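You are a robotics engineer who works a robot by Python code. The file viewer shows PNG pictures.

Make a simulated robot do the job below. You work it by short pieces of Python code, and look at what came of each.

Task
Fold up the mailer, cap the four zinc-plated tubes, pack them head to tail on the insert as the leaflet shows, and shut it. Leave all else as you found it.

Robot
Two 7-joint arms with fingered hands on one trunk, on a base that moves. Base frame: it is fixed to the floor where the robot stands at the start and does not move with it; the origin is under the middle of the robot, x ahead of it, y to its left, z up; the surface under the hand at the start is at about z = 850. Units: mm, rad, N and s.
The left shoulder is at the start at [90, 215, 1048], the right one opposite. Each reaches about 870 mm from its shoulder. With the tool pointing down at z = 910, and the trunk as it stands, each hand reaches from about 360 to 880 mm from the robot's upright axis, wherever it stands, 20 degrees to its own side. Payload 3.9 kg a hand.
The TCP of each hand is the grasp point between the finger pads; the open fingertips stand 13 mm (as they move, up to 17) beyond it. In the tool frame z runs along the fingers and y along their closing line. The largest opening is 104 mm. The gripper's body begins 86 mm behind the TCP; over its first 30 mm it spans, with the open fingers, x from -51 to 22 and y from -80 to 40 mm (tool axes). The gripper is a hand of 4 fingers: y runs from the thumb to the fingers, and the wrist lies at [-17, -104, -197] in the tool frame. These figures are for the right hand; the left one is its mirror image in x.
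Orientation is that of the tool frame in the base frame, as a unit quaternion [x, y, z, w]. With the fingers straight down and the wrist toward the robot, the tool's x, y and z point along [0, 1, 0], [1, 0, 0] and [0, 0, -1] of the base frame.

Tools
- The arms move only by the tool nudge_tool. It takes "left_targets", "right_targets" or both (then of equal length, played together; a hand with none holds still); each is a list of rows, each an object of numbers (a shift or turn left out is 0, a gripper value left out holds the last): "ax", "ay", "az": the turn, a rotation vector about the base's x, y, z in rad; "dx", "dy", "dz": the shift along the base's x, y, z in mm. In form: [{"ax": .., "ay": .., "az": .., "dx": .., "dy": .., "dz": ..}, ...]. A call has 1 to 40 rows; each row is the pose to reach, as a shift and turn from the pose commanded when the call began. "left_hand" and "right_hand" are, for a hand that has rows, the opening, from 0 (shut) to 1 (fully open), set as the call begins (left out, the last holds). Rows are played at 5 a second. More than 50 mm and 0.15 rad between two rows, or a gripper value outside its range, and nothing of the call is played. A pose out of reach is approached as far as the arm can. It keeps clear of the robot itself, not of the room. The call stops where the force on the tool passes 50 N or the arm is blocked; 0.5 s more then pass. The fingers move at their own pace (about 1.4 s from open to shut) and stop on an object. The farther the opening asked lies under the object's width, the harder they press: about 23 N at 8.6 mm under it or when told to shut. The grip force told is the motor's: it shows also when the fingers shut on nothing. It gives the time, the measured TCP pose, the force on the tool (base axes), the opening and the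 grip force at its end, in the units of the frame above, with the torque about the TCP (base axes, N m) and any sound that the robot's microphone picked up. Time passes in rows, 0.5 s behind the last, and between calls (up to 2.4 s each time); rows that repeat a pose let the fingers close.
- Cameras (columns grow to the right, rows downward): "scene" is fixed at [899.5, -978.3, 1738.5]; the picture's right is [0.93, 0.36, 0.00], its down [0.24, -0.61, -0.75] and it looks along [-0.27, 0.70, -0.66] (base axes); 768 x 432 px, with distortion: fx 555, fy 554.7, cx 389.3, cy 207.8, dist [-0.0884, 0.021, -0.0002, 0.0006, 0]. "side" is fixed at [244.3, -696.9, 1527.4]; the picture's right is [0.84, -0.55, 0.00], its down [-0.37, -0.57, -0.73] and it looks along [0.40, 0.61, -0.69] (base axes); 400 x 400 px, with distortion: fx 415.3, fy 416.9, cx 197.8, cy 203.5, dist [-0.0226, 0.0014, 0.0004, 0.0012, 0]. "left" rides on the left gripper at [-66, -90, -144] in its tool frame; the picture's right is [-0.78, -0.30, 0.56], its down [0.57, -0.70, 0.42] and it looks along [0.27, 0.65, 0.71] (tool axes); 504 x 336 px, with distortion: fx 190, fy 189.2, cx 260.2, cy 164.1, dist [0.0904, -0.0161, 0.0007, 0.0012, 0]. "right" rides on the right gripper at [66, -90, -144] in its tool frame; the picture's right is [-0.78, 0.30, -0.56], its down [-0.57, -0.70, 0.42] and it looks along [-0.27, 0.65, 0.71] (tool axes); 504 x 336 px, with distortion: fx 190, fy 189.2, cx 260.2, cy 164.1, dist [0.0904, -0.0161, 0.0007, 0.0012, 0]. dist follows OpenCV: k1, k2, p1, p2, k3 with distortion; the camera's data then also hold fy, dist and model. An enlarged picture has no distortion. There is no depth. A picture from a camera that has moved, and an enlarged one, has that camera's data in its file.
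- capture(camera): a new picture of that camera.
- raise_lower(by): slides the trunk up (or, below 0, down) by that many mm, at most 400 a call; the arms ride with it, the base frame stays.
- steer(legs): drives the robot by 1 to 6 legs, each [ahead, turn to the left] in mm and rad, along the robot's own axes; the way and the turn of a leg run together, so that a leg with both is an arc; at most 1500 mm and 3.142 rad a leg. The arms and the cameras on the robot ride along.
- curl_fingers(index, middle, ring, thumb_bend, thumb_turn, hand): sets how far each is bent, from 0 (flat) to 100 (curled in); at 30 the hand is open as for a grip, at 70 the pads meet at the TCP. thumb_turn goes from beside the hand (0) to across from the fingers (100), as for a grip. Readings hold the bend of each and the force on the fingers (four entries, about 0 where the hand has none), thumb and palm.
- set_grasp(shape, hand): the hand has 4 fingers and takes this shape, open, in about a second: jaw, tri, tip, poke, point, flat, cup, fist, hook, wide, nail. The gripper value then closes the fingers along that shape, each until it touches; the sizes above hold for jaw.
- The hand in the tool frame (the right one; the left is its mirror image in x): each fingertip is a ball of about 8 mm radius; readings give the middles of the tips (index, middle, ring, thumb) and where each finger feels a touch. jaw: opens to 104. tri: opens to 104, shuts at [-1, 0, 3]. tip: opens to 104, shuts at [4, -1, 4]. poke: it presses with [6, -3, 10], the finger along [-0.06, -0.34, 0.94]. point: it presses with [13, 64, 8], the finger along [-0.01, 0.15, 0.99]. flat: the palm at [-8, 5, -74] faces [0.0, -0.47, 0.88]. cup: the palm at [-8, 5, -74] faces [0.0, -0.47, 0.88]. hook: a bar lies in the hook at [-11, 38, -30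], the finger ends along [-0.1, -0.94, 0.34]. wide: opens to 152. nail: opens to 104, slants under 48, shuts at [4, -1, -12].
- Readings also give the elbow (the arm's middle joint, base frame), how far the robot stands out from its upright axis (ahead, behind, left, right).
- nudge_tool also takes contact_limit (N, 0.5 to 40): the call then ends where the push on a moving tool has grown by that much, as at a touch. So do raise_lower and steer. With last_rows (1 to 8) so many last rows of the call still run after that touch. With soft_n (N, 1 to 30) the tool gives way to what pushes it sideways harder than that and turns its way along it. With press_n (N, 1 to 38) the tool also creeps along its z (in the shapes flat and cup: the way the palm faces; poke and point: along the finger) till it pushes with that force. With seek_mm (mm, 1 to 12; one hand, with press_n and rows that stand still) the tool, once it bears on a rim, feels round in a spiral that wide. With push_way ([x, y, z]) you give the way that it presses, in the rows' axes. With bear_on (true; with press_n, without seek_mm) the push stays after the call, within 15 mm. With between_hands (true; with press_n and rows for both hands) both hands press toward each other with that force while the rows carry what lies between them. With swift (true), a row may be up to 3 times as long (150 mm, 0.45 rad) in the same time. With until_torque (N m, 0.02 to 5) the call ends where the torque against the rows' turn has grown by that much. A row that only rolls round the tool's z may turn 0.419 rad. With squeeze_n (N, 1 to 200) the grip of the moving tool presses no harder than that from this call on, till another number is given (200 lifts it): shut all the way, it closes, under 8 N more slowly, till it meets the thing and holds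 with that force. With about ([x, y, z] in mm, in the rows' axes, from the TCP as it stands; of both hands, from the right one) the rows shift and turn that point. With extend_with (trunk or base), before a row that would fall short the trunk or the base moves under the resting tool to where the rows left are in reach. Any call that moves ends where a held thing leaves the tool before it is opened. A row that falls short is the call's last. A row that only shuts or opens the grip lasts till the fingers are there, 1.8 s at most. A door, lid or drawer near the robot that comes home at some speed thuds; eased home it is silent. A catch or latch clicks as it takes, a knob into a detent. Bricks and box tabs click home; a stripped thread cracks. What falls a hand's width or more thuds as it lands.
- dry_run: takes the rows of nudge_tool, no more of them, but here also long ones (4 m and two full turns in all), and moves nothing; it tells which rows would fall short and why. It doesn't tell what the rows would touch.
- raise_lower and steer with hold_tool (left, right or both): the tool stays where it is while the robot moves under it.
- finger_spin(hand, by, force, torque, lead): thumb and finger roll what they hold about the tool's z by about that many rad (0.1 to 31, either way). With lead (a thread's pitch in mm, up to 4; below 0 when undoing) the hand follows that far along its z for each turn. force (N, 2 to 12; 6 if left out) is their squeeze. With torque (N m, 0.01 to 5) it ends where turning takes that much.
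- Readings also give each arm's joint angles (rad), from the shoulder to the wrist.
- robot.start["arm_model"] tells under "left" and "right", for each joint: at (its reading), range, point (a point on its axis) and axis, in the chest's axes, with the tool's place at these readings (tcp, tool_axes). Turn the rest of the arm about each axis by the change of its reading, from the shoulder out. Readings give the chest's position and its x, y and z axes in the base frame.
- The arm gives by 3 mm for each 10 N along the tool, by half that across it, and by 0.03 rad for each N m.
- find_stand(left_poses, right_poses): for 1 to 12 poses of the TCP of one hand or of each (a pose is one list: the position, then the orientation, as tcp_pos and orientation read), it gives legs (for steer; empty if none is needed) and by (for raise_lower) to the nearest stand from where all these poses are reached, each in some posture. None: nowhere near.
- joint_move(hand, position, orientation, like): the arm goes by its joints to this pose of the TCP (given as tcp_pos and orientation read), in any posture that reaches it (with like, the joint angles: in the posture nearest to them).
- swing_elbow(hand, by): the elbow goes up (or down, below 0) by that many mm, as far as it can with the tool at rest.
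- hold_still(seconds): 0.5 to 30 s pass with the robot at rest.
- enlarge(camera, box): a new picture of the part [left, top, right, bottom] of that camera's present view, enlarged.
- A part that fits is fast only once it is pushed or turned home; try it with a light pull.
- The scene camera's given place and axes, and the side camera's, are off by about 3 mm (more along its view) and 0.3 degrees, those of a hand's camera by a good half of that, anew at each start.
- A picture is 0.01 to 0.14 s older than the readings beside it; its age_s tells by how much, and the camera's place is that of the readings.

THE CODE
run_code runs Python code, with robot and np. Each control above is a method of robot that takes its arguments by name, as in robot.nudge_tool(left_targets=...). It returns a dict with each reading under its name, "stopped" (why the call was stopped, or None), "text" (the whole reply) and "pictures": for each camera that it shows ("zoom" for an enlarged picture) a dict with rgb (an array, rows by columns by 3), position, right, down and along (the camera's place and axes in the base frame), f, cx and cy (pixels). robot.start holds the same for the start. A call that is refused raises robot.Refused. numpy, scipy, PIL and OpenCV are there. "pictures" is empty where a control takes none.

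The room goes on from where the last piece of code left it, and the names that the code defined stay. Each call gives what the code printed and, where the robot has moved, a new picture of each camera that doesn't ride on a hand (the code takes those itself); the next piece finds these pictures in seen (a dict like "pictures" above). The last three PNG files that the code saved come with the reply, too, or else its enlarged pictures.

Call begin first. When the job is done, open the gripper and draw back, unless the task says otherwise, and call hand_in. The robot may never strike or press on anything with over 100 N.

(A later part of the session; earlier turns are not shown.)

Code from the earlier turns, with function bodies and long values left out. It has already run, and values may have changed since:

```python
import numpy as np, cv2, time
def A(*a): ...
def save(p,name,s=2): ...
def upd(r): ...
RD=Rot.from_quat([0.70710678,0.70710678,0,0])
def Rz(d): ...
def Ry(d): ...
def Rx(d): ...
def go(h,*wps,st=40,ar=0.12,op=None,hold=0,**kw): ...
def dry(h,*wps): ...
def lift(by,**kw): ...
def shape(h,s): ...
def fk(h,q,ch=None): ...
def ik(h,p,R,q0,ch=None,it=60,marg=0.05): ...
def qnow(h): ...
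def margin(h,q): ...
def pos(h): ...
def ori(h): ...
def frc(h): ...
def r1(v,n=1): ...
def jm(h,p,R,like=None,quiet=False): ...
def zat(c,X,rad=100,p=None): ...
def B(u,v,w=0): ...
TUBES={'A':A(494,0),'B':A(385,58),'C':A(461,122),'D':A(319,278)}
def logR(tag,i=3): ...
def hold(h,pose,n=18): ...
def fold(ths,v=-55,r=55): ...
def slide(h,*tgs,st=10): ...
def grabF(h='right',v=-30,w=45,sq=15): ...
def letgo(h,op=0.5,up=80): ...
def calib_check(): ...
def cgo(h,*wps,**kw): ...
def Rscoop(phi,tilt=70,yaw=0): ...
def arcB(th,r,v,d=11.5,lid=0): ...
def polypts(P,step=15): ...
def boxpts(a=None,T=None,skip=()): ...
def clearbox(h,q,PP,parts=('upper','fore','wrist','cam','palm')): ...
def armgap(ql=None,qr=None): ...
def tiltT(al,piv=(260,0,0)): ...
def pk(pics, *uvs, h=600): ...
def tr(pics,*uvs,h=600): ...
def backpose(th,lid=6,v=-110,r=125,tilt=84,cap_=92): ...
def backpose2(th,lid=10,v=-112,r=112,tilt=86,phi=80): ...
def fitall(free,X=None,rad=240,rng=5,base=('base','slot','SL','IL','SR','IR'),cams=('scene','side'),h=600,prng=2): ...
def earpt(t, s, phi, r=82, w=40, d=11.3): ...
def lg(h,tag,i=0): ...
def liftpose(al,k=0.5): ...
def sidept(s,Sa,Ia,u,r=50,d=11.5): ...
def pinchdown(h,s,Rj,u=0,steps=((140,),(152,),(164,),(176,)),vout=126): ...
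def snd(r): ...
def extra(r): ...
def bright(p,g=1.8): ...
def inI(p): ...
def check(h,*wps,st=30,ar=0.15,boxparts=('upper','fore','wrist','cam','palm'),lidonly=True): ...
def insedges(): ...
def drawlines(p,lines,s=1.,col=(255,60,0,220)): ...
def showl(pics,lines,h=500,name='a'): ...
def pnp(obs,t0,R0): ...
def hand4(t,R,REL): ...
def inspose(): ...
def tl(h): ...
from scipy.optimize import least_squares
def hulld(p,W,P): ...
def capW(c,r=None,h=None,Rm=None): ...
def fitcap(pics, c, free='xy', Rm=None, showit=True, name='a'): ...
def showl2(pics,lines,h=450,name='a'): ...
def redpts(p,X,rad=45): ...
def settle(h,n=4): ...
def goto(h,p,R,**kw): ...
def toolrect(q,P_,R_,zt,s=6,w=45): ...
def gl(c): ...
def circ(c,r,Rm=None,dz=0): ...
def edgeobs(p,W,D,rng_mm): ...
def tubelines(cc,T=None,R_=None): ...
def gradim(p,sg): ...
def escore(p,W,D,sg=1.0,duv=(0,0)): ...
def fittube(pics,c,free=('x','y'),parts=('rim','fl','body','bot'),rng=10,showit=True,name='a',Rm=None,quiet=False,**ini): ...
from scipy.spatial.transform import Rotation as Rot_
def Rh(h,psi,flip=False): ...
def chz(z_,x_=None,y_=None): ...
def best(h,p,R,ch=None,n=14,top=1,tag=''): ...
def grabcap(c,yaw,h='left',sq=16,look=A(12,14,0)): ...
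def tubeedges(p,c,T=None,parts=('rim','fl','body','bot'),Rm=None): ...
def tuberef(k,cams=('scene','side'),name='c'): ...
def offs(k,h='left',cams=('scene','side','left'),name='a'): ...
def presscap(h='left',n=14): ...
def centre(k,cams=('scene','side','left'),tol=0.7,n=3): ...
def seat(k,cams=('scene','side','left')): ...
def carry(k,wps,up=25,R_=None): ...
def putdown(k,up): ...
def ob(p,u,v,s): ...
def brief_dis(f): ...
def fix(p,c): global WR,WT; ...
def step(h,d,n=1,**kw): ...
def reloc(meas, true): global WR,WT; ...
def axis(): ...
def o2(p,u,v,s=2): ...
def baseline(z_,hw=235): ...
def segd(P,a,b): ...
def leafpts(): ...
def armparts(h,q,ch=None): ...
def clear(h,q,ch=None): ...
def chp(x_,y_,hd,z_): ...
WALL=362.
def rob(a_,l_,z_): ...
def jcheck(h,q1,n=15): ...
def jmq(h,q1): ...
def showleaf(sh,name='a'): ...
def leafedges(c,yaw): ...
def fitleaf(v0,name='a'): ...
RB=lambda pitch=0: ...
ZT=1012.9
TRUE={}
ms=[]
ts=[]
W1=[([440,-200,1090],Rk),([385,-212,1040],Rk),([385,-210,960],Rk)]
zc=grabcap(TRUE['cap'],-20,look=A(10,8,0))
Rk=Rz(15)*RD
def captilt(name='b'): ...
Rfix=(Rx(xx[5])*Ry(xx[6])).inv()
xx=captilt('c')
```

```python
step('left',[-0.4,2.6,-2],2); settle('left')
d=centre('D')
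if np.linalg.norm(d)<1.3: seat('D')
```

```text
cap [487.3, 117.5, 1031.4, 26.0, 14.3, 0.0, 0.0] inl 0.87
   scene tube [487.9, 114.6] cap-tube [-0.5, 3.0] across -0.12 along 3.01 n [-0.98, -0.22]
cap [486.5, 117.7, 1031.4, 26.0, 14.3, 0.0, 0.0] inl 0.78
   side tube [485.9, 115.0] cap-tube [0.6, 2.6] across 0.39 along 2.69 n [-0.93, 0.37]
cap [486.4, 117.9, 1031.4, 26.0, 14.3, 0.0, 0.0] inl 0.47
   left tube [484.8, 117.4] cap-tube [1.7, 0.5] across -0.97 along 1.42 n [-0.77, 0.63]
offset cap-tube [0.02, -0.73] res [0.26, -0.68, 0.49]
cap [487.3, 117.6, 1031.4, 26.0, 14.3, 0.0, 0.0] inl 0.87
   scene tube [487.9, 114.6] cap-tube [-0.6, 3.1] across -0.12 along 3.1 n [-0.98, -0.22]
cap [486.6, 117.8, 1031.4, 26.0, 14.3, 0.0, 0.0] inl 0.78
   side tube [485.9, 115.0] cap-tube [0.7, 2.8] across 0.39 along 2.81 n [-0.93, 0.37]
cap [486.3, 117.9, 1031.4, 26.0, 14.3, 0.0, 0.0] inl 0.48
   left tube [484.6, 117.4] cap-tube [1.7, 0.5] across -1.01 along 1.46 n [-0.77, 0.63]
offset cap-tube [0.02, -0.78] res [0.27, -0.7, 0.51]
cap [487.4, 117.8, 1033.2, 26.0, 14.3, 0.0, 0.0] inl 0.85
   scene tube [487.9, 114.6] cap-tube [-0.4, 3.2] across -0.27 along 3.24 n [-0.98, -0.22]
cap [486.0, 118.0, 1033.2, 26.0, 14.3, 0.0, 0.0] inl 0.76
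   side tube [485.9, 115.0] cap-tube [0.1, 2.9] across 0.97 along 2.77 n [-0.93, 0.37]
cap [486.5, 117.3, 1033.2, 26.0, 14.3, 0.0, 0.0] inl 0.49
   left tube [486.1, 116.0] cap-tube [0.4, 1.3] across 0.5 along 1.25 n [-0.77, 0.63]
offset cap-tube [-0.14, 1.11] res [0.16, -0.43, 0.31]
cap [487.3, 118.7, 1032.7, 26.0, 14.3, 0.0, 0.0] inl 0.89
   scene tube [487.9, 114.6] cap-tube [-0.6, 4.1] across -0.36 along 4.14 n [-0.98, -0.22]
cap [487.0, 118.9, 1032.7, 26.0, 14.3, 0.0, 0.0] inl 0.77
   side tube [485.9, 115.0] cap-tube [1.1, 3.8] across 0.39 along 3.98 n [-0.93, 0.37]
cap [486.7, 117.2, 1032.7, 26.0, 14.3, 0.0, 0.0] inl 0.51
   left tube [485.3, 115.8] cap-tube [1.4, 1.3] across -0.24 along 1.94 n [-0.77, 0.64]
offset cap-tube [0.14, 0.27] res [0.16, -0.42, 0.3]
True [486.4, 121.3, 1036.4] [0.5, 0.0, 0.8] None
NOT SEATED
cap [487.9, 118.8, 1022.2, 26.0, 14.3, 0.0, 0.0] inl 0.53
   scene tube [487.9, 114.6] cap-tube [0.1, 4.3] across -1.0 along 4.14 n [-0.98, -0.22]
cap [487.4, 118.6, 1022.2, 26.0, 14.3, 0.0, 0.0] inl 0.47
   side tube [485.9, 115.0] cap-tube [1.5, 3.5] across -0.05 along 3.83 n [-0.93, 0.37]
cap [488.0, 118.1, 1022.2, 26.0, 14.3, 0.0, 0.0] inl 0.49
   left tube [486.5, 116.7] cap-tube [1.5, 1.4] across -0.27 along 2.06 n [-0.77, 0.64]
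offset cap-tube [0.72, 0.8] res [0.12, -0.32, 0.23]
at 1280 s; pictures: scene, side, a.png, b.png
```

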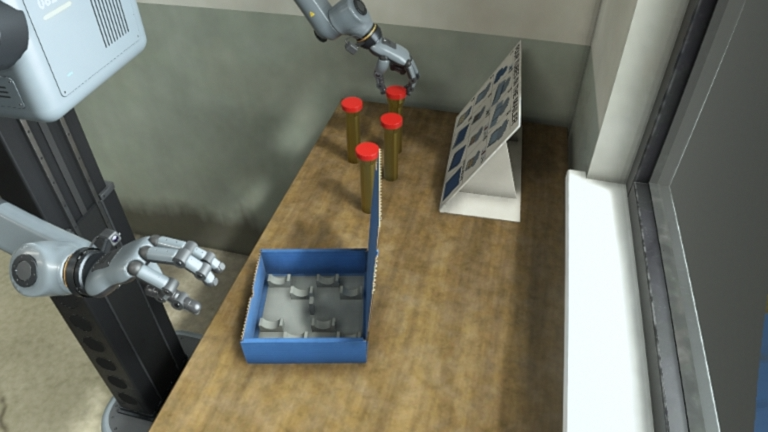

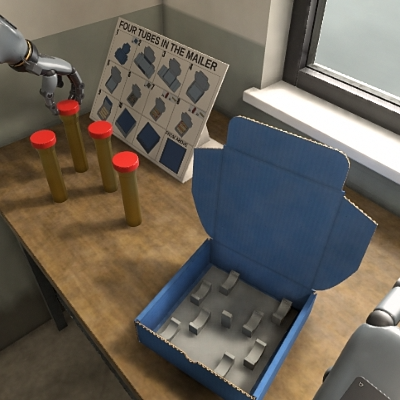

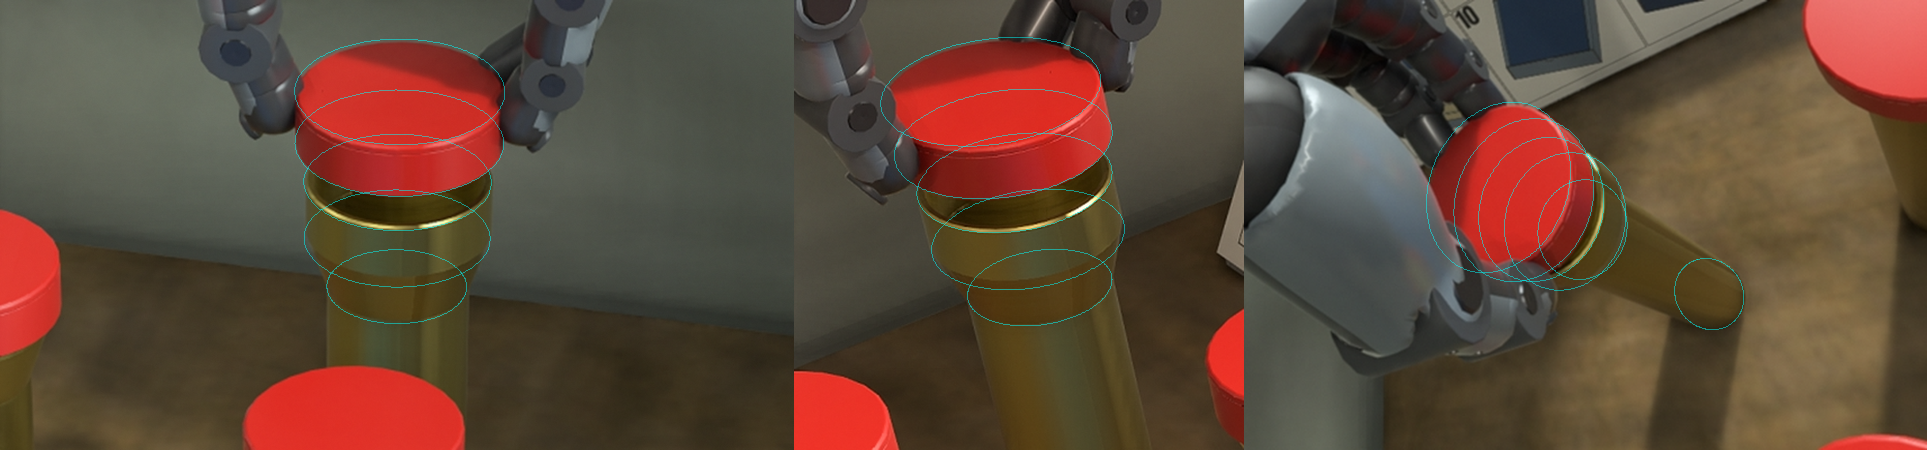

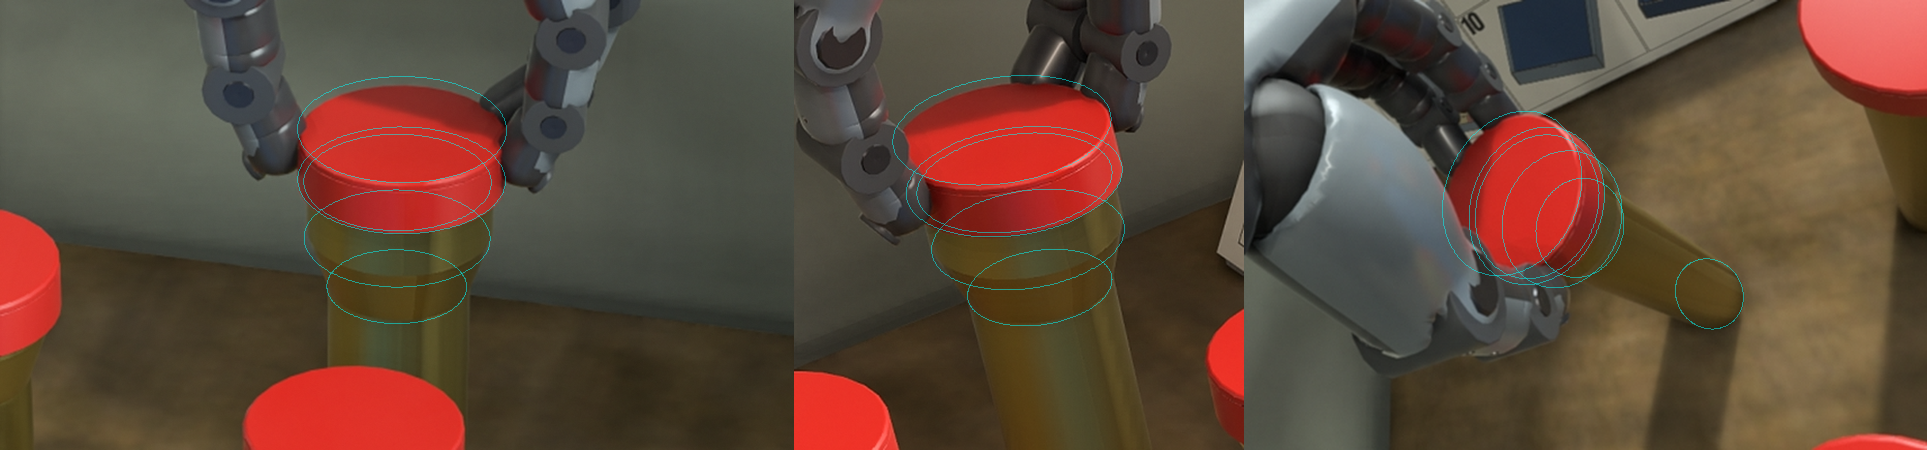

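```python
step('left',[0,0,9],5); settle('left'); print(r1(frc('left')))
tuberef('D',name='c') if False else None
xx=captilt()
Rfix=(Rx(xx[5])*Ry(xx[6])).inv()
go('left',(pos('left')+[-0.5,-3.5,0.5],Rfix*ori('left')),quiet=True); settle('left')
xx=captilt('c'); d=offs('D')
```

```text
[0.4, -0.6, -0.3]
cap [488.3, 116.3, 1030.0, 26.0, 14.3, -1.4, -0.4] inl 0.85
cap [486.2, 116.5, 1030.0, 26.0, 14.3, -1.2, 0.1] inl 0.79
cap [487.6, 119.7, 1028.1, 26.0, 14.3, -1.1, -0.2] inl 0.82
cap [487.2, 113.4, 1030.6, 26.0, 14.3, -0.1, -0.1] inl 0.86
cap [485.0, 113.7, 1030.6, 26.0, 14.3, 0.1, 0.5] inl 0.79
cap [486.4, 116.9, 1028.7, 26.0, 14.3, 0.2, 0.1] inl 0.83
cap [487.0, 113.6, 1030.6, 26.0, 14.3, 0.0, 0.0] inl 0.84
   scene tube [487.9, 114.6] cap-tube [-0.9, -1.0] across 1.08 along -0.78 n [-0.98, -0.22]
cap [485.2, 113.8, 1030.6, 26.0, 14.3, 0.0, 0.0] inl 0.78
   side tube [485.9, 115.0] cap-tube [-0.7, -1.2] across 0.2 along -1.41 n [-0.93, 0.37]
cap [485.6, 113.1, 1030.6, 26.0, 14.3, 0.0, 0.0] inl 0.49
   left tube [486.1, 115.1] cap-tube [-0.5, -2.1] across -0.89 along -1.94 n [-0.78, 0.62]
offset cap-tube [-0.74, -2.04] res [0.1, -0.28, 0.2]
at 1284 s; pictures: scene, side, b.png, c.png, a.png
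```

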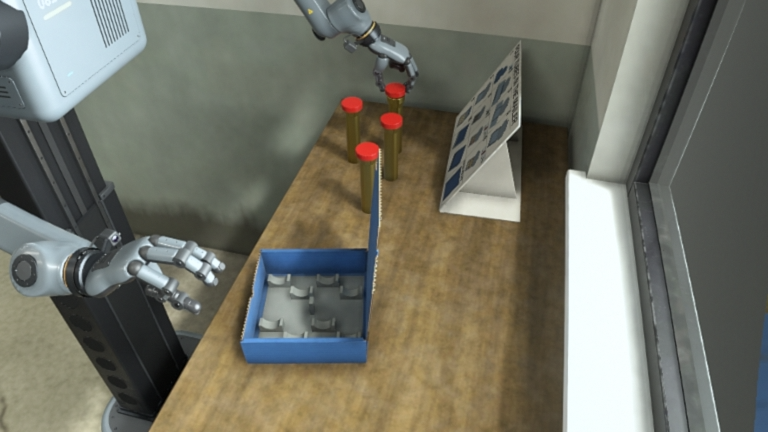

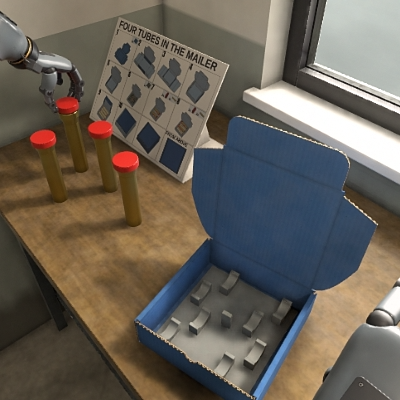

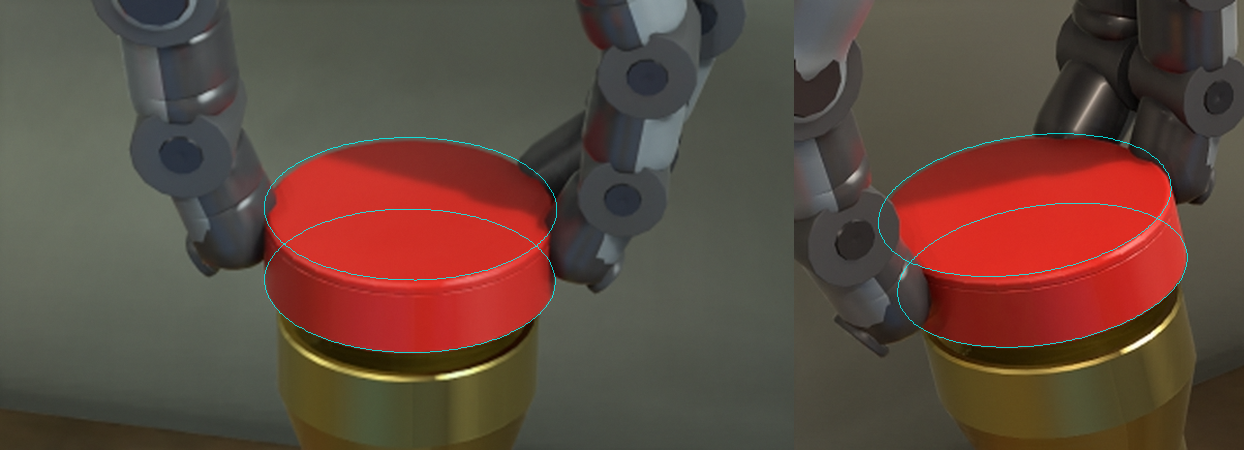

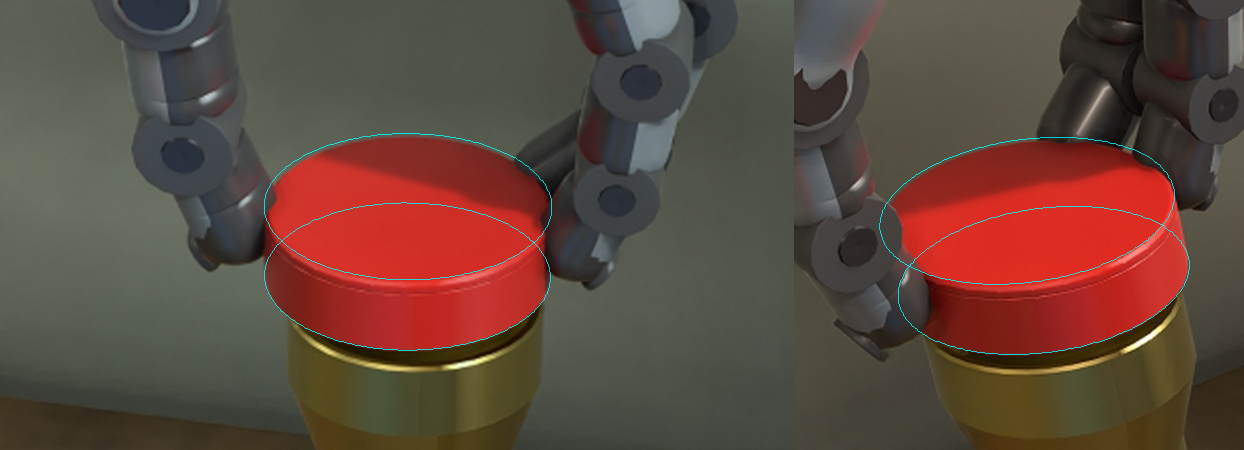

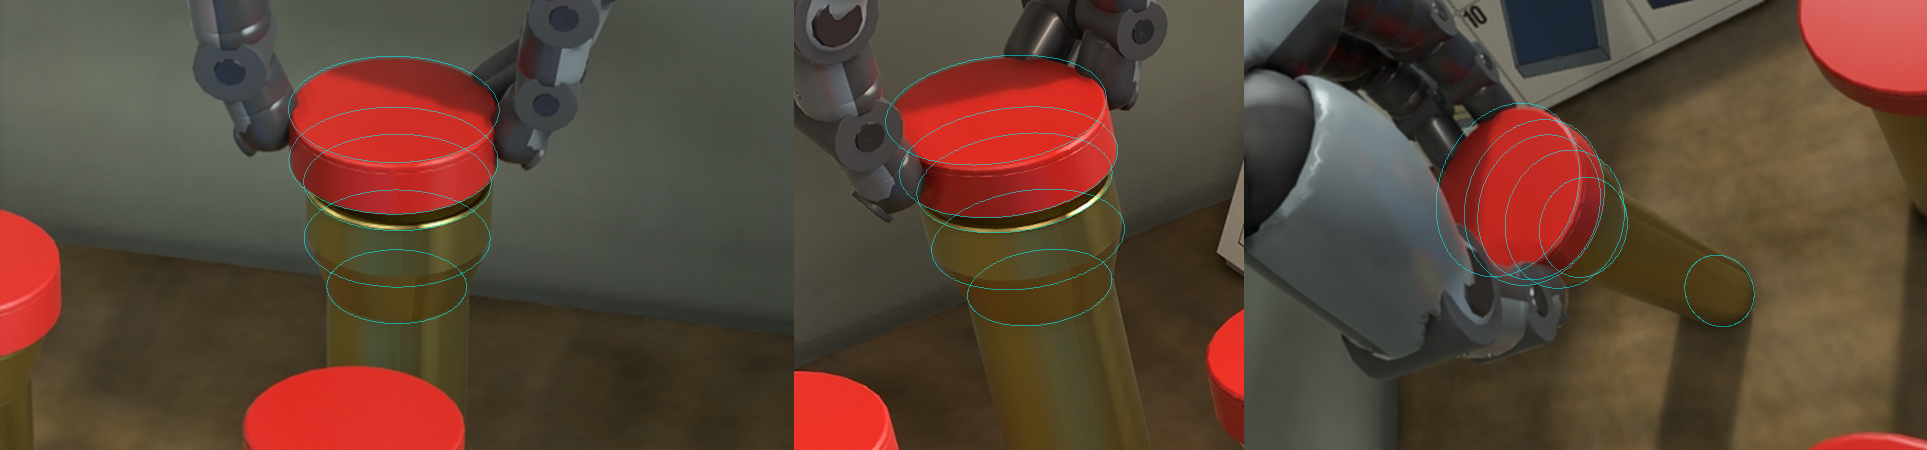

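```python
step('left',[0.8,1.0,-1.5],2); settle('left'); d=offs('D')
if abs(d[0])<1 and -1.8<d[1]<0.3: seat('D')
```

```text
cap [488.5, 111.9, 1030.6, 26.0, 14.3, 0.0, 0.0] inl 0.84
   scene tube [487.9, 114.6] cap-tube [0.6, -2.6] across -0.04 along -2.69 n [-0.98, -0.22]
cap [485.4, 112.2, 1030.6, 26.0, 14.3, 0.0, 0.0] inl 0.75
   side tube [485.9, 115.0] cap-tube [-0.5, -2.9] across -0.64 along -2.82 n [-0.93, 0.37]
cap [487.7, 114.3, 1030.6, 26.0, 14.3, 0.0, 0.0] inl 0.54
   left tube [486.8, 116.2] cap-tube [1.0, -1.9] across -1.95 along -0.88 n [-0.78, 0.62]
offset cap-tube [0.35, -2.14] res [0.17, -0.48, 0.35]
at 1285 s; pictures: scene, side, a.png
```

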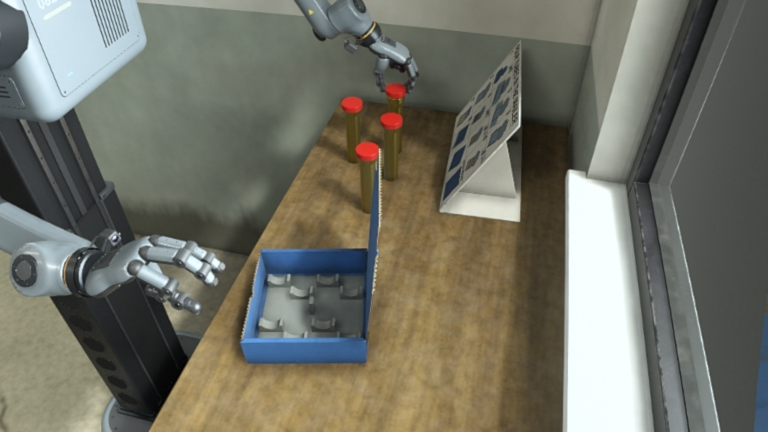

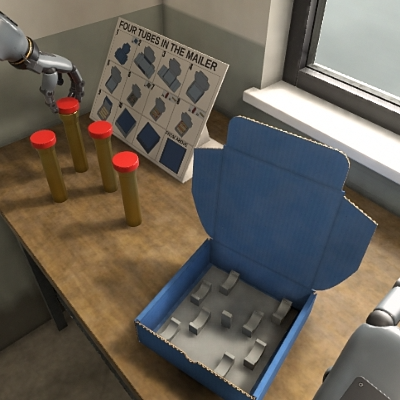

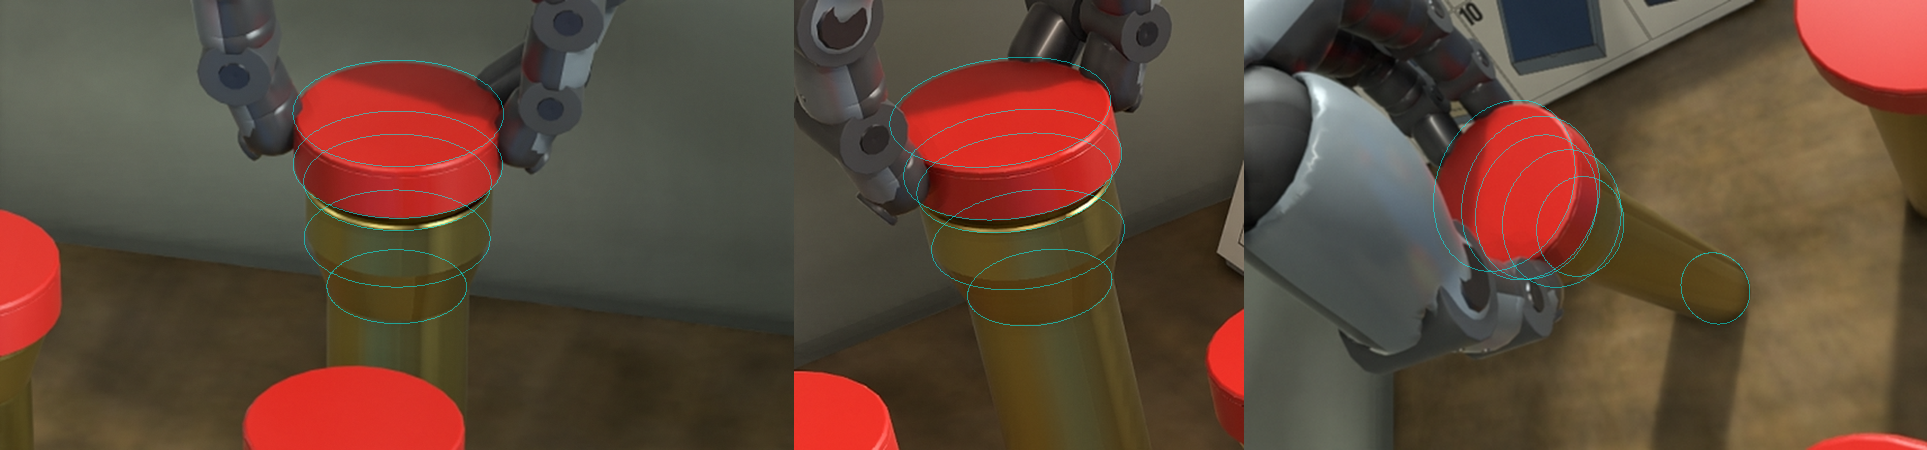

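```python
step('left',[-0.2,1.3,0],2); settle('left'); d=offs('D')
if abs(d[0])<1 and -1.8<d[1]<0.3: seat('D')
```

```text
cap [487.9, 115.4, 1028.9, 26.0, 14.3, 0.0, 0.0] inl 0.85
   scene tube [487.9, 114.6] cap-tube [0.0, 0.8] across -0.21 along 0.81 n [-0.98, -0.22]
cap [486.3, 115.6, 1028.9, 26.0, 14.3, 0.0, 0.0] inl 0.78
   side tube [485.9, 115.0] cap-tube [0.4, 0.6] across -0.16 along 0.7 n [-0.93, 0.37]
cap [487.1, 115.7, 1028.9, 26.0, 14.3, 0.0, 0.0] inl 0.46
   left tube [485.4, 116.4] cap-tube [1.6, -0.7] across -1.71 along 0.46 n [-0.79, 0.62]
offset cap-tube [0.31, -1.54] res [0.25, -0.7, 0.51]
True [486.4, 119.5, 1026.5] [0.2, 1.2, 1.0] snap
press [488.3, 120.4, 1025.9] [-2.0, 0.5, 15.0] {'stops so far': 1} None [8.6, 7.5, 0.1, 0.0, 16.5, 0.1]
after [488.3, 120.4, 1025.9] [-1.7, 0.8, 13.9]
cap [487.8, 117.9, 1011.7, 26.0, 14.3, 0.0, 0.0] inl 0.63
   scene tube [487.9, 114.6] cap-tube [-0.0, 3.3] across -0.69 along 3.27 n [-0.98, -0.22]
cap [487.6, 117.8, 1011.7, 26.0, 14.3, 0.0, 0.0] inl 0.69
   side tube [485.9, 115.0] cap-tube [1.7, 2.7] across -0.54 along 3.17 n [-0.93, 0.37]
cap [487.5, 116.4, 1011.7, 26.0, 14.3, 0.0, 0.0] inl 0.57
   left tube [485.4, 115.7] cap-tube [2.1, 0.7] across -1.19 along 1.82 n [-0.79, 0.62]
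offset cap-tube [0.72, -0.6] res [0.13, -0.35, 0.26]
at 1291 s; pictures: scene, side, a.png, b.png
```

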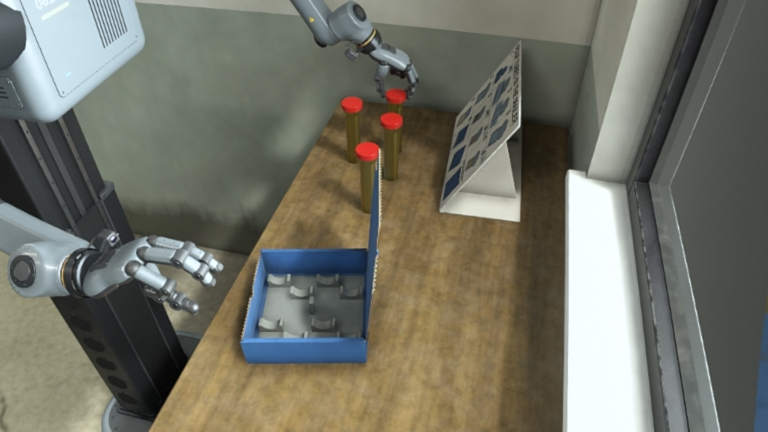

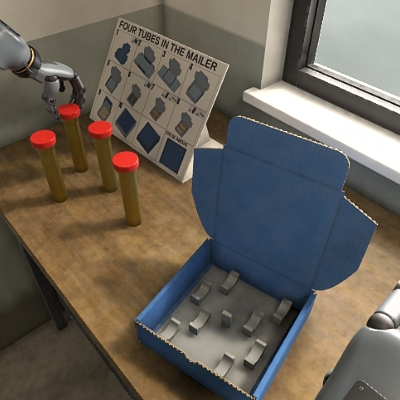

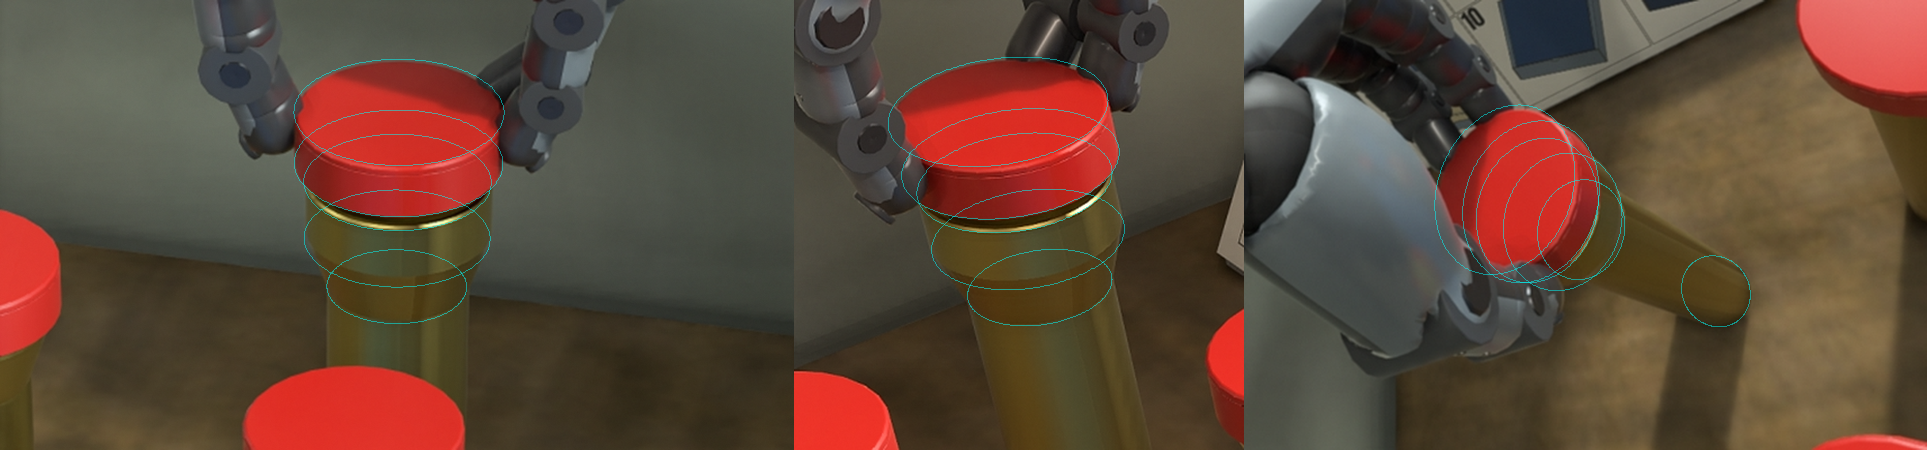

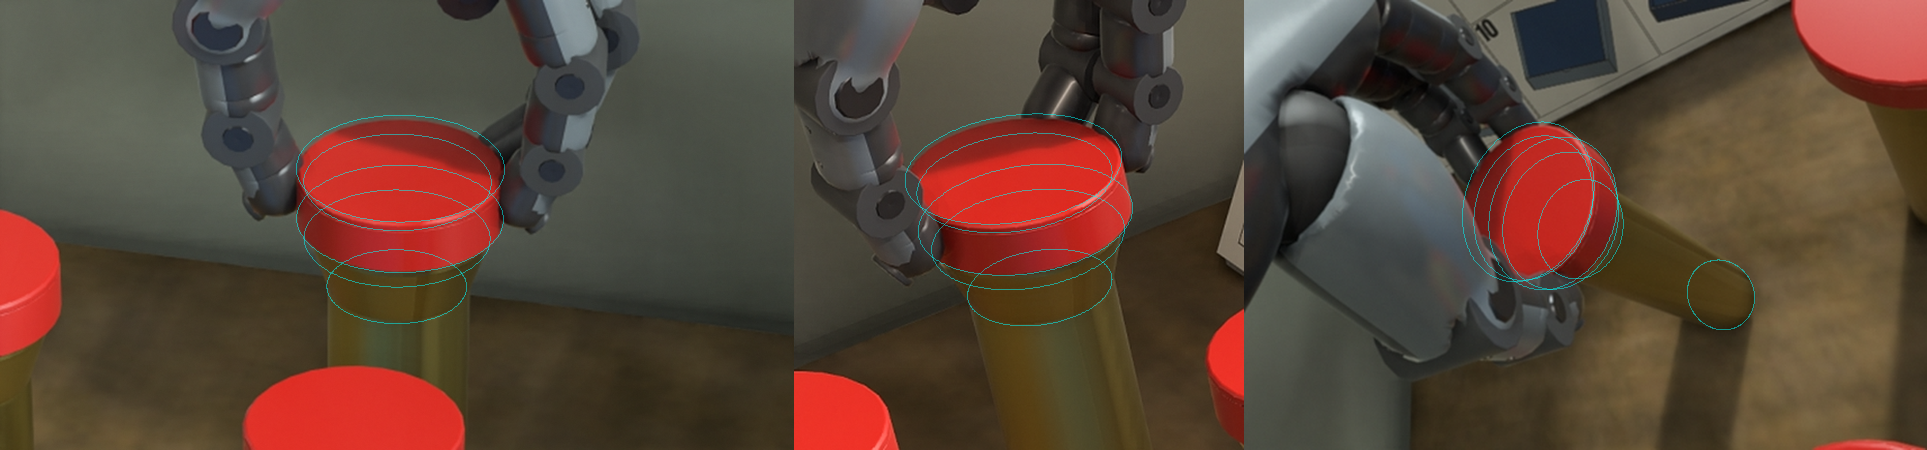

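```python
r=step('left',[0,0,16],8); r=robot.hold_still(seconds=1); upd(r); print('weight',r['left_mean force'],r1(pos('left')))
putdown('D',8.1)
cgo('left',([480,60,1130],Rz(0)*RD),quiet=True)
c_=np.r_[TUBES['D'],ZT]; TRUE['D']=fitcap([zat('scene',c_+[0,0,7],45),zat('side',c_+[0,0,7],45)],c_,'xy',showit=False)[:3]; TUBES['D']=TRUE['D'][:2].copy()
save(zat('side',A(470,10,980),170),'a',1.8)
print(r1(qnow('left'),1))
SKIP={'palm-tubeC'}
for zc2 in (1330,1460):
    for psi in (-30,-10,10): best('left',np.r_[TUBES['C'],944],Rh('left',psi),chz(zc2),tag=f'C z{zc2} psi{psi}',top=3)
```

```text
weight [0.0, 0.18, -3.3] [486.3, 121.5, 1033.3]
True [487.9, 121.1, 1026.8] [-0.8, 1.2, 0.2]
{'stops so far': 1}
check left ok (104, 'palm-tubeD') box (317, 'cam-DL') jm 0.5 q [0.9, 1.9, -1.6, 2.0, 0.8, -0.3, 1.0]
cap [487.4, 123.1, 1012.9, 26.0, 14.3, 0.0, 0.0] inl 0.33
[0.9, 1.9, -1.6, 2.0, 0.7, -0.3, 1.1]
C z1330 psi-30 left m 0.83 (32, 'fore-table') q [-0.1, 1.0, -0.9, 1.5, -1.5, -1.0, -2.2] elbow [48.0, 40.0, 1144.0]
C z1330 psi-30 left m 0.81 (31, 'fore-table') q [-0.3, 0.6, -0.4, 1.6, -2.1, -0.6, -2.1] elbow [-25.0, -26.0, 1097.0]
C z1330 psi-30 left m 0.81 (31, 'fore-table') q [-0.3, 0.6, -0.4, 1.6, -2.1, -0.6, -2.1] elbow [-25.0, -26.0, 1097.0]
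C z1330 psi-10 left m 0.5 (31, 'fore-table') q [-0.3, 0.5, -0.5, 1.5, -1.7, -1.0, -2.5] elbow [-15.0, -71.0, 1070.0]
C z1330 psi-10 left m 0.5 (31, 'fore-table') q [-0.2, 0.6, -0.7, 1.5, -1.5, -1.1, -2.5] elbow [8.0, -39.0, 1081.0]
C z1330 psi-10 left m 0.56 (31, 'fore-table') q [-0.4, 0.3, -0.3, 1.5, -2.0, -0.8, -2.4] elbow [-39.0, -122.0, 1059.0]
C z1330 psi10 left m 0.35 (31, 'fore-table') q [-0.1, 0.4, -0.8, 1.4, -1.3, -1.5, -2.6] elbow [51.0, -79.0, 1059.0]
C z1330 psi10 left m 0.33 (31, 'fore-table') q [-0.2, 0.3, -0.6, 1.4, -1.5, -1.4, -2.7] elbow [25.0, -111.0, 1049.0]
C z1330 psi10 left m 0.39 (31, 'fore-table') q [0.0, 0.5, -0.9, 1.4, -1.2, -1.6, -2.6] elbow [78.0, -54.0, 1071.0]
C z1460 psi-30 left m 0.26 (31, 'fore-table') q [-0.2, -0.1, 0.2, 1.0, -0.2, 0.7, 1.6] elbow [31.0, -218.0, 1172.0]
C z1460 psi-30 left m 0.63 (31, 'fore-table') q [-0.1, 0.5, -0.6, 0.9, -2.2, -0.9, -1.8] elbow [54.0, -60.0, 1197.0]
C z1460 psi-30 left m 0.61 (31, 'fore-table') q [-0.1, 0.5, -0.5, 0.9, -2.3, -0.9, -1.7] elbow [52.0, -62.0, 1196.0]
C z1460 psi-10 left m 0.38 (31, 'fore-table') q [-0.2, -0.0, -0.2, 1.2, 0.9, 0.8, 0.8] elbow [15.0, -196.0, 1172.0]
C z1460 psi-10 left m 0.66 (31, 'fore-table') q [-0.1, 0.3, -0.4, 0.9, -2.0, -1.0, -2.1] elbow [45.0, -121.0, 1176.0]
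C z1460 psi-10 left m 0.78 (31, 'fore-table') q [-0.0, 0.4, -0.7, 0.9, -1.7, -1.2, -2.1] elbow [67.0, -95.0, 1184.0]
C z1460 psi10 left m 0.29 (31, 'fore-table') q [-0.0, -0.1, 0.0, 0.7, -2.3, -1.1, -2.2] elbow [68.0, -215.0, 1172.0]
C z1460 psi10 left m 0.53 (31, 'fore-table') q [0.0, 0.1, -0.6, 0.7, -1.6, -1.4, -2.2] elbow [90.0, -163.0, 1172.0]
C z1460 psi10 left m 0.54 (31, 'fore-table') q [0.1, 0.1, -0.6, 0.7, -1.6, -1.4, -2.2] elbow [91.0, -161.0, 1173.0]
at 1302 s; pictures: scene, side, a.png
```

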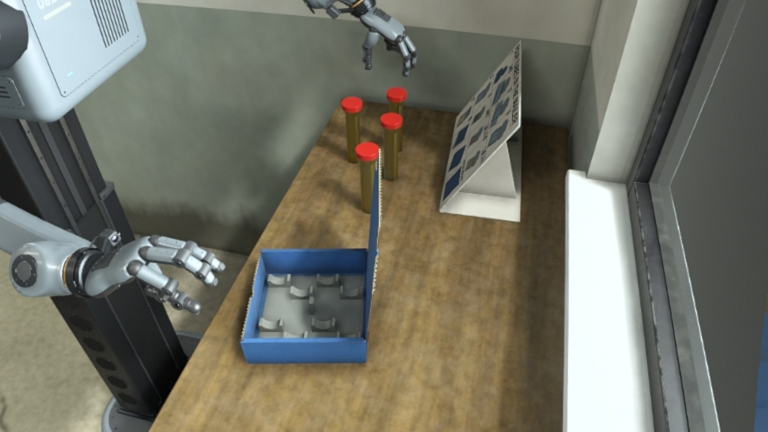

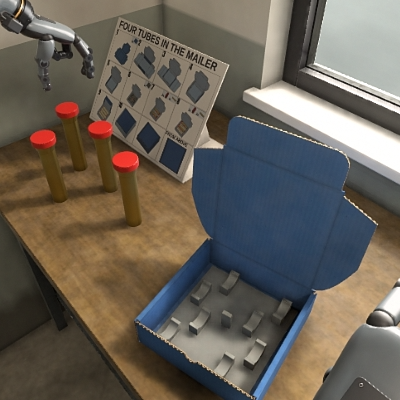

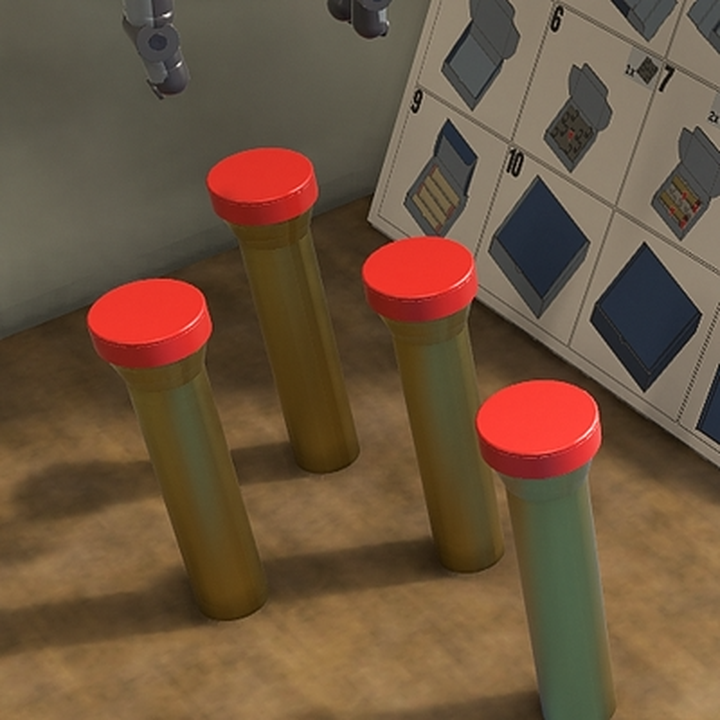

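```python
HELD={'left':None,'right':None}   # tube ends in the tool frame
def allparts(h,q,ch=None,opn=45):
    D=armparts(h,q,ch); p,Rm,J=fk(h,q,ch); sx=1 if h=='right' else -1; T=lambda x,y,z: p+Rm@A(sx*x,y,z)
    D['thumb']=(T(0,-opn,2),T(0,-50,-70),12)
    for i,x in enumerate((11,-11,-34)): D['f%d'%i]=(T(x,opn,3),T(x,max(opn+5,42),-45),11)
    if HELD[h] is not None: D['tube']=(p+Rm@HELD[h][0],p+Rm@HELD[h][1],26)
    return D
def clr(h,q,ch=None,opn=45,PP=None,skip=()):
    w=(1e9,''); LP=leafpts(); PP=PP if PP is not None else boxpts()
    PPd=PP if isinstance(PP,dict) else {'box':PP}
    for k,(a_,b_,r_) in allparts(h,q,ch,opn).items():
        P=np.linspace(a_,b_,9); c=[(WALL-P[:,1].max()-r_,'wall'),(segd(LP,a_,b_).min()-r_,'leaflet'),(np.hypot(np.maximum(262-P[:,0],0),np.maximum(P[:,2]-850,0)).min()-r_,'table')]
        for n_,t_ in TUBES.items(): c.append((np.hypot(np.maximum(np.linalg.norm(P[:,:2]-t_,axis=1)-np.where(P[:,2]>980,26,18),0),np.maximum(P[:,2]-1028,0)).min()-r_,'tube'+n_))
        for n_,Q in PPd.items(): c.append((segd(Q,a_,b_).min()-r_,n_))
        for d_,n_ in c:
            if d_<w[0] and n_ not in skip and k+'-'+n_ not in skip: w=(int(round(d_)),k+'-'+n_)
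    return w
def jpath(h,qs,ch=None,opn=45,n=14,skip=()):
    PP=boxpts()
    for q0,q1 in zip(qs[:-1],qs[1:]):
        L_=[(clr(h,q0+(q1-q0)*t,ch,opn,PP,skip),round(t,2)) for t in np.linspace(0,1,n)]; Pp=np.array([fk(h,q0+(q1-q0)*t,ch)[0] for t in np.linspace(0,1,n)])
        print(' seg',min(L_),'dev',round(segd(Pp,Pp[0],Pp[-1]+1e-6).max()),'zmin',round(Pp[:,2].min()),'->',r1(q1,1),'m',round(margin(h,q1).min(),2))
print(type(boxpts()))
ch_=chz(1380)
Rs=Rh('left',-15); zt=Rs.apply([0,0,1]); Gc=np.r_[TUBES['C'],942]
qg,ok=ik('left',Gc,Rs,A(-0.3,0.5,-0.5,1.5,1.4,1.0,0.7),ch_); print(ok,r1(qg,2),clr('left',qg,ch_,skip=('tubeC',)))
qp,ok=ik('left',Gc-70*zt,Rs,qg,ch_); print(ok,r1(qp,2),clr('left',qp,ch_))
qu,ok=ik('left',Gc-70*zt+[0,-30,170],Rs,qp,ch_); print(ok,r1(qu,2),clr('left',qu,ch_))
qb,ok=ik('left',B(-30,10,170),RB(0),A(1.0,0.5,-1.5,1.8,0.8,-1.2,1.9),ch_); print(ok,r1(qb,2),clr('left',qb,ch_))
jpath('left',[qnow('left'),qu],None); HELD['left']=(A(-60,0,2),A(66,0,2)); jpath('left',[qu,qb],ch_,opn=26,skip=('tubeC',)); HELD['left']=None
```

```text
<class 'dict'>
True [-0.3, 0.42, -0.49, 1.71, 1.52, 0.86, 0.43] (29, 'fore-table')
True [-0.47, 0.51, -0.51, 1.82, 1.44, 0.92, 0.52] (33, 'wrist-table')
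True [-0.7, 0.52, -0.33, 2.44, 1.83, 0.78, -0.05] (50, 'f2-tubeC')
True [1.15, 0.48, -1.66, 2.03, 0.5, -1.67, 2.15] (92, 'thumb-F')
 seg ((13, 'f2-tubeC'), np.float64(0.23)) dev 210 zmin 1066 -> [-0.7, 0.5, -0.3, 2.4, 1.8, 0.8, -0.0] m 0.07
 seg ((46, 'tube-F'), np.float64(0.92)) dev 248 zmin 998 -> [1.2, 0.5, -1.7, 2.0, 0.5, -1.7, 2.1] m 0.33
at 1302 s; pictures: none, as the robot has not moved
```

```python
def jline(h,q0,q1,n=4,ch=None,bump=A(0,0,0)):
    p0,p1=fk(h,q0,ch)[0],fk(h,q1,ch)[0]; out=[q0]
    for t in np.linspace(0,1,n+1)[1:-1]:
        qi=q0+(q1-q0)*t; pt=p0+(p1-p0)*t+bump*np.sin(np.pi*t)
        s_=least_squares(lambda v:np.r_[fk(h,np.r_[v,qi[4:]],ch)[0]-pt,(v-qi[:4])*8,np.maximum(0.12-margin(h,np.r_[v,qi[4:]])[:4],0)*500],qi[:4]); out.append(np.r_[s_.x,qi[4:]])
    return out+[q1]
def runj(h,qs):
    for q in qs[1:]:
        p,Rm,J=fk(h,q); r=jm(h,p,Rot_.from_matrix(Rm),like=[float(x) for x in q],quiet=True)
        e=abs(qnow(h)-q).max()
        if r['stopped'] or e>0.45: print(r['stopped'],r1(qnow(h),2),r1(q,2)); raise RuntimeError('joint move off')
    settle(h); print('q',r1(qnow(h),2),r1(pos(h)),'F',r1(frc(h)))
go('left',([500,20,1230],Rz(0)*RD),quiet=True); shape('left','jaw'); go('left',None,hold=3,op=0.7,quiet=True)
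lift(-70)
qu,ok=ik('left',A(470,-130,1135),Rs,qu); print(ok,r1(qu,2))
qs=jline('left',qnow('left'),qu,4); jpath('left',qs)
```

```text
jaw [[-12.1, 56.0, 3.5], [11.0, 59.3, 3.8], [34.2, 52.1, 2.2], [0.0, -59.7, 1.0]] [32.0, 30.0, 35.0, 30.0, 98.0]
t 1307.1 stopped: None
  left p [497.9, 22.2, 1162.8] y [1.0, 0.01, 0.0] z [0.0, -0.0, -1.0] F [0.1, 0.3, -0.2] op 75.5 g 0.1 ff [0.0, 0.0, 0.0, 0.0, 0.1, 0.0]
  right p [418.5, -702.9, 1118.9] y [0.5, 0.02, 0.87] z [0.87, 0.03, -0.5] F [0.2, 0.2, -0.3] op 72.2 g 0.0 ff [0.0, 0.0, 0.0, 0.1, 0.0, 0.0]
   stops so far : 1
[31.9, -413.0, 1387.3]
True [-0.52, 0.5, -0.22, 2.37, 2.08, 0.74, -0.22]
 seg ((110, 'thumb-tubeA'), np.float64(1.0)) dev 2 zmin 1154 -> [0.7, 2.0, -1.1, 2.2, 1.4, -0.2, 0.5] m 0.3
 seg ((102, 'thumb-tubeA'), np.float64(0.92)) dev 1 zmin 1148 -> [0.3, 2.0, -0.9, 2.3, 1.6, 0.1, 0.3] m 0.26
 seg ((62, 'thumb-tubeC'), np.float64(0.23)) dev 114 zmin 1121 -> [-0.6, 0.8, -0.1, 2.3, 1.9, 0.4, 0.0] m 0.23
 seg ((64, 'f2-tubeC'), np.float64(1.0)) dev 1 zmin 1135 -> [-0.5, 0.5, -0.2, 2.4, 2.1, 0.7, -0.2] m 0.14
at 1307 s; pictures: scene, side
```

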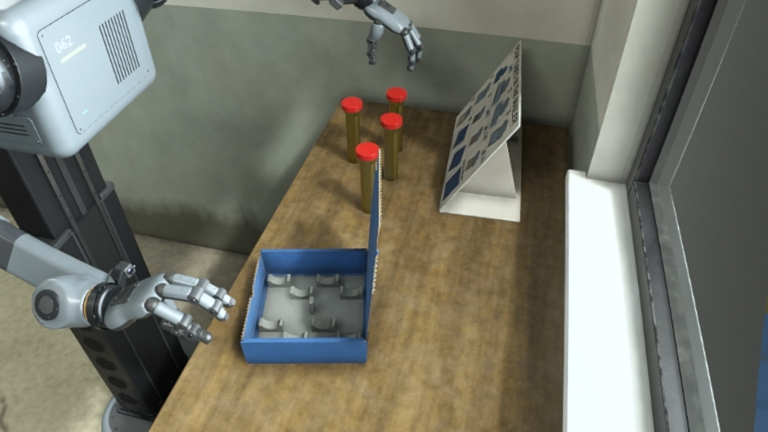

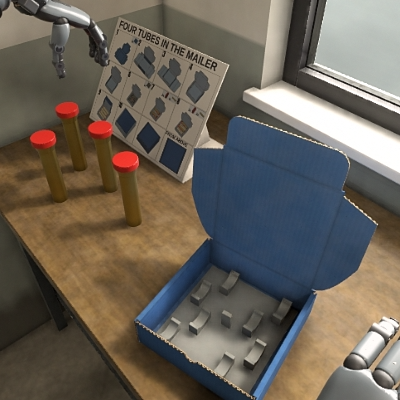

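```python
def jline(h,q0,q1,n=4,ch=None,bump=A(0,0,0),wreg=60):
    p0,p1=fk(h,q0,ch)[0],fk(h,q1,ch)[0]; T=np.linspace(0,1,n+1); Q=np.array([q0+(q1-q0)*t for t in T]); PT_=[p0+(p1-p0)*t+bump*np.sin(np.pi*t) for t in T]
    def res(v):
        Qq=Q.copy(); Qq[1:-1,:4]=v.reshape(-1,4); r=[]
        for i in range(1,n): r+=[fk(h,Qq[i],ch)[0]-PT_[i],np.maximum(0.15-margin(h,Qq[i])[:4],0)*500]
        r.append((np.diff(Qq[:,:4],axis=0)*wreg).ravel()); return np.concatenate(r)
    Q[1:-1,:4]=least_squares(res,Q[1:-1,:4].ravel()).x.reshape(-1,4); return list(Q)
qs=jline('left',qnow('left'),qu,5,bump=A(20,0,40)); jpath('left',qs)
runj('left',qs)
W1=[([420,-125,1090],Rs),(Gc-75*zt+[0,0,60],Rs),(Gc-75*zt,Rs)]
check('left',*W1); dry('left',*W1,(Gc,Rs))
```

```text
seg ((120, 'f0-tubeA'), np.float64(0.0)) dev 1 zmin 1161 -> [0.7, 2.0, -1.1, 2.2, 1.4, -0.3, 0.6] m 0.31
 seg ((131, 'thumb-tubeA'), np.float64(0.0)) dev 1 zmin 1179 -> [0.3, 2.1, -0.8, 2.2, 1.5, -0.0, 0.4] m 0.29
 seg ((116, 'thumb-tubeC'), np.float64(1.0)) dev 1 zmin 1172 -> [-0.0, 2.0, -0.5, 2.2, 1.7, 0.2, 0.2] m 0.3
 seg ((88, 'thumb-tubeC'), np.float64(0.46)) dev 27 zmin 1156 -> [-0.5, 1.3, -0.1, 2.3, 1.9, 0.5, -0.0] m 0.25
 seg ((64, 'f2-tubeC'), np.float64(1.0)) dev 2 zmin 1135 -> [-0.5, 0.5, -0.2, 2.4, 2.1, 0.7, -0.2] m 0.14
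q [-0.52, 0.51, -0.22, 2.38, 2.1, 0.76, -0.23] [468.4, -131.4, 1135.0] F [-0.1, 0.2, 0.4]
check left ok (33, 'wrist-table') box (203, 'palm-DL') jm 0.14 q [-0.5, 0.4, -0.5, 1.8, 1.4, 0.9, 0.6]
every row is in reach
left fingertips at the last pose, as now bent (base frame): [[506.0, -42.0, 953.0], [506.0, -41.0, 931.0], [503.0, -40.0, 909.0], [491.0, -129.0, 942.0]]
at 1316 s; pictures: scene, side
```

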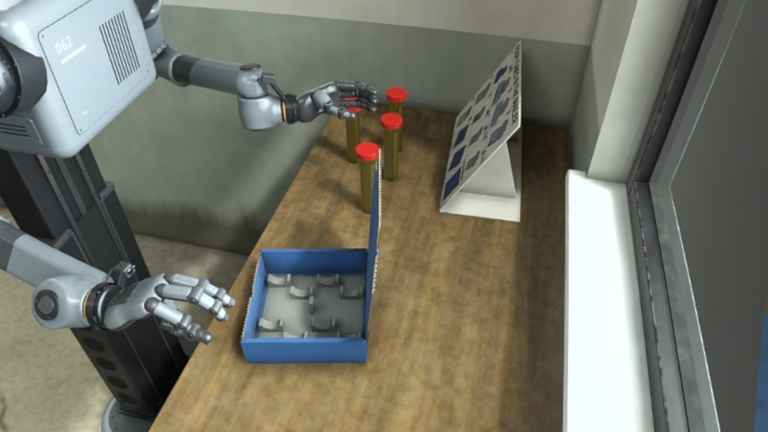

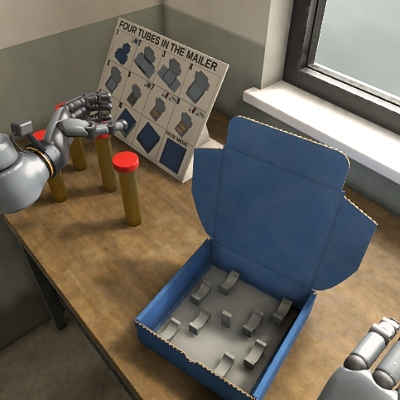

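```python
Gc=np.r_[TUBES['C'],949.5]
cgo('left',([420,-125,1090],Rs),(Gc-75*zt+[0,0,50],Rs),(Gc-75*zt,Rs),st=25,quiet=True); settle('left')
def sidelook(k,name='a'):
    c_=np.r_[TUBES[k],ZT]; p_=zat('left',np.r_[TUBES[k],945],120)
    T_=fittube([p_],TUBES[k],parts=('body','bot'),rng=6,name=name); return A(T_['x'],T_['y'])
t_=sidelook('C'); print(r1(t_-TUBES['C']),r1(pos('left')))
save(zat('scene',pos('left')+[-60,0,0],200),'b',1.2)
```

```text
check left ok (40, 'wrist-table') box (203, 'palm-DL') jm 0.14 q [-0.5, 0.5, -0.5, 1.8, 1.4, 0.9, 0.5]
tube {'x': 477.2, 'y': -133.9} score 0.49
[-2.3, -2.3] [408.7, -114.2, 949.1]
at 1319 s; pictures: scene, side, a.png, b.png
```

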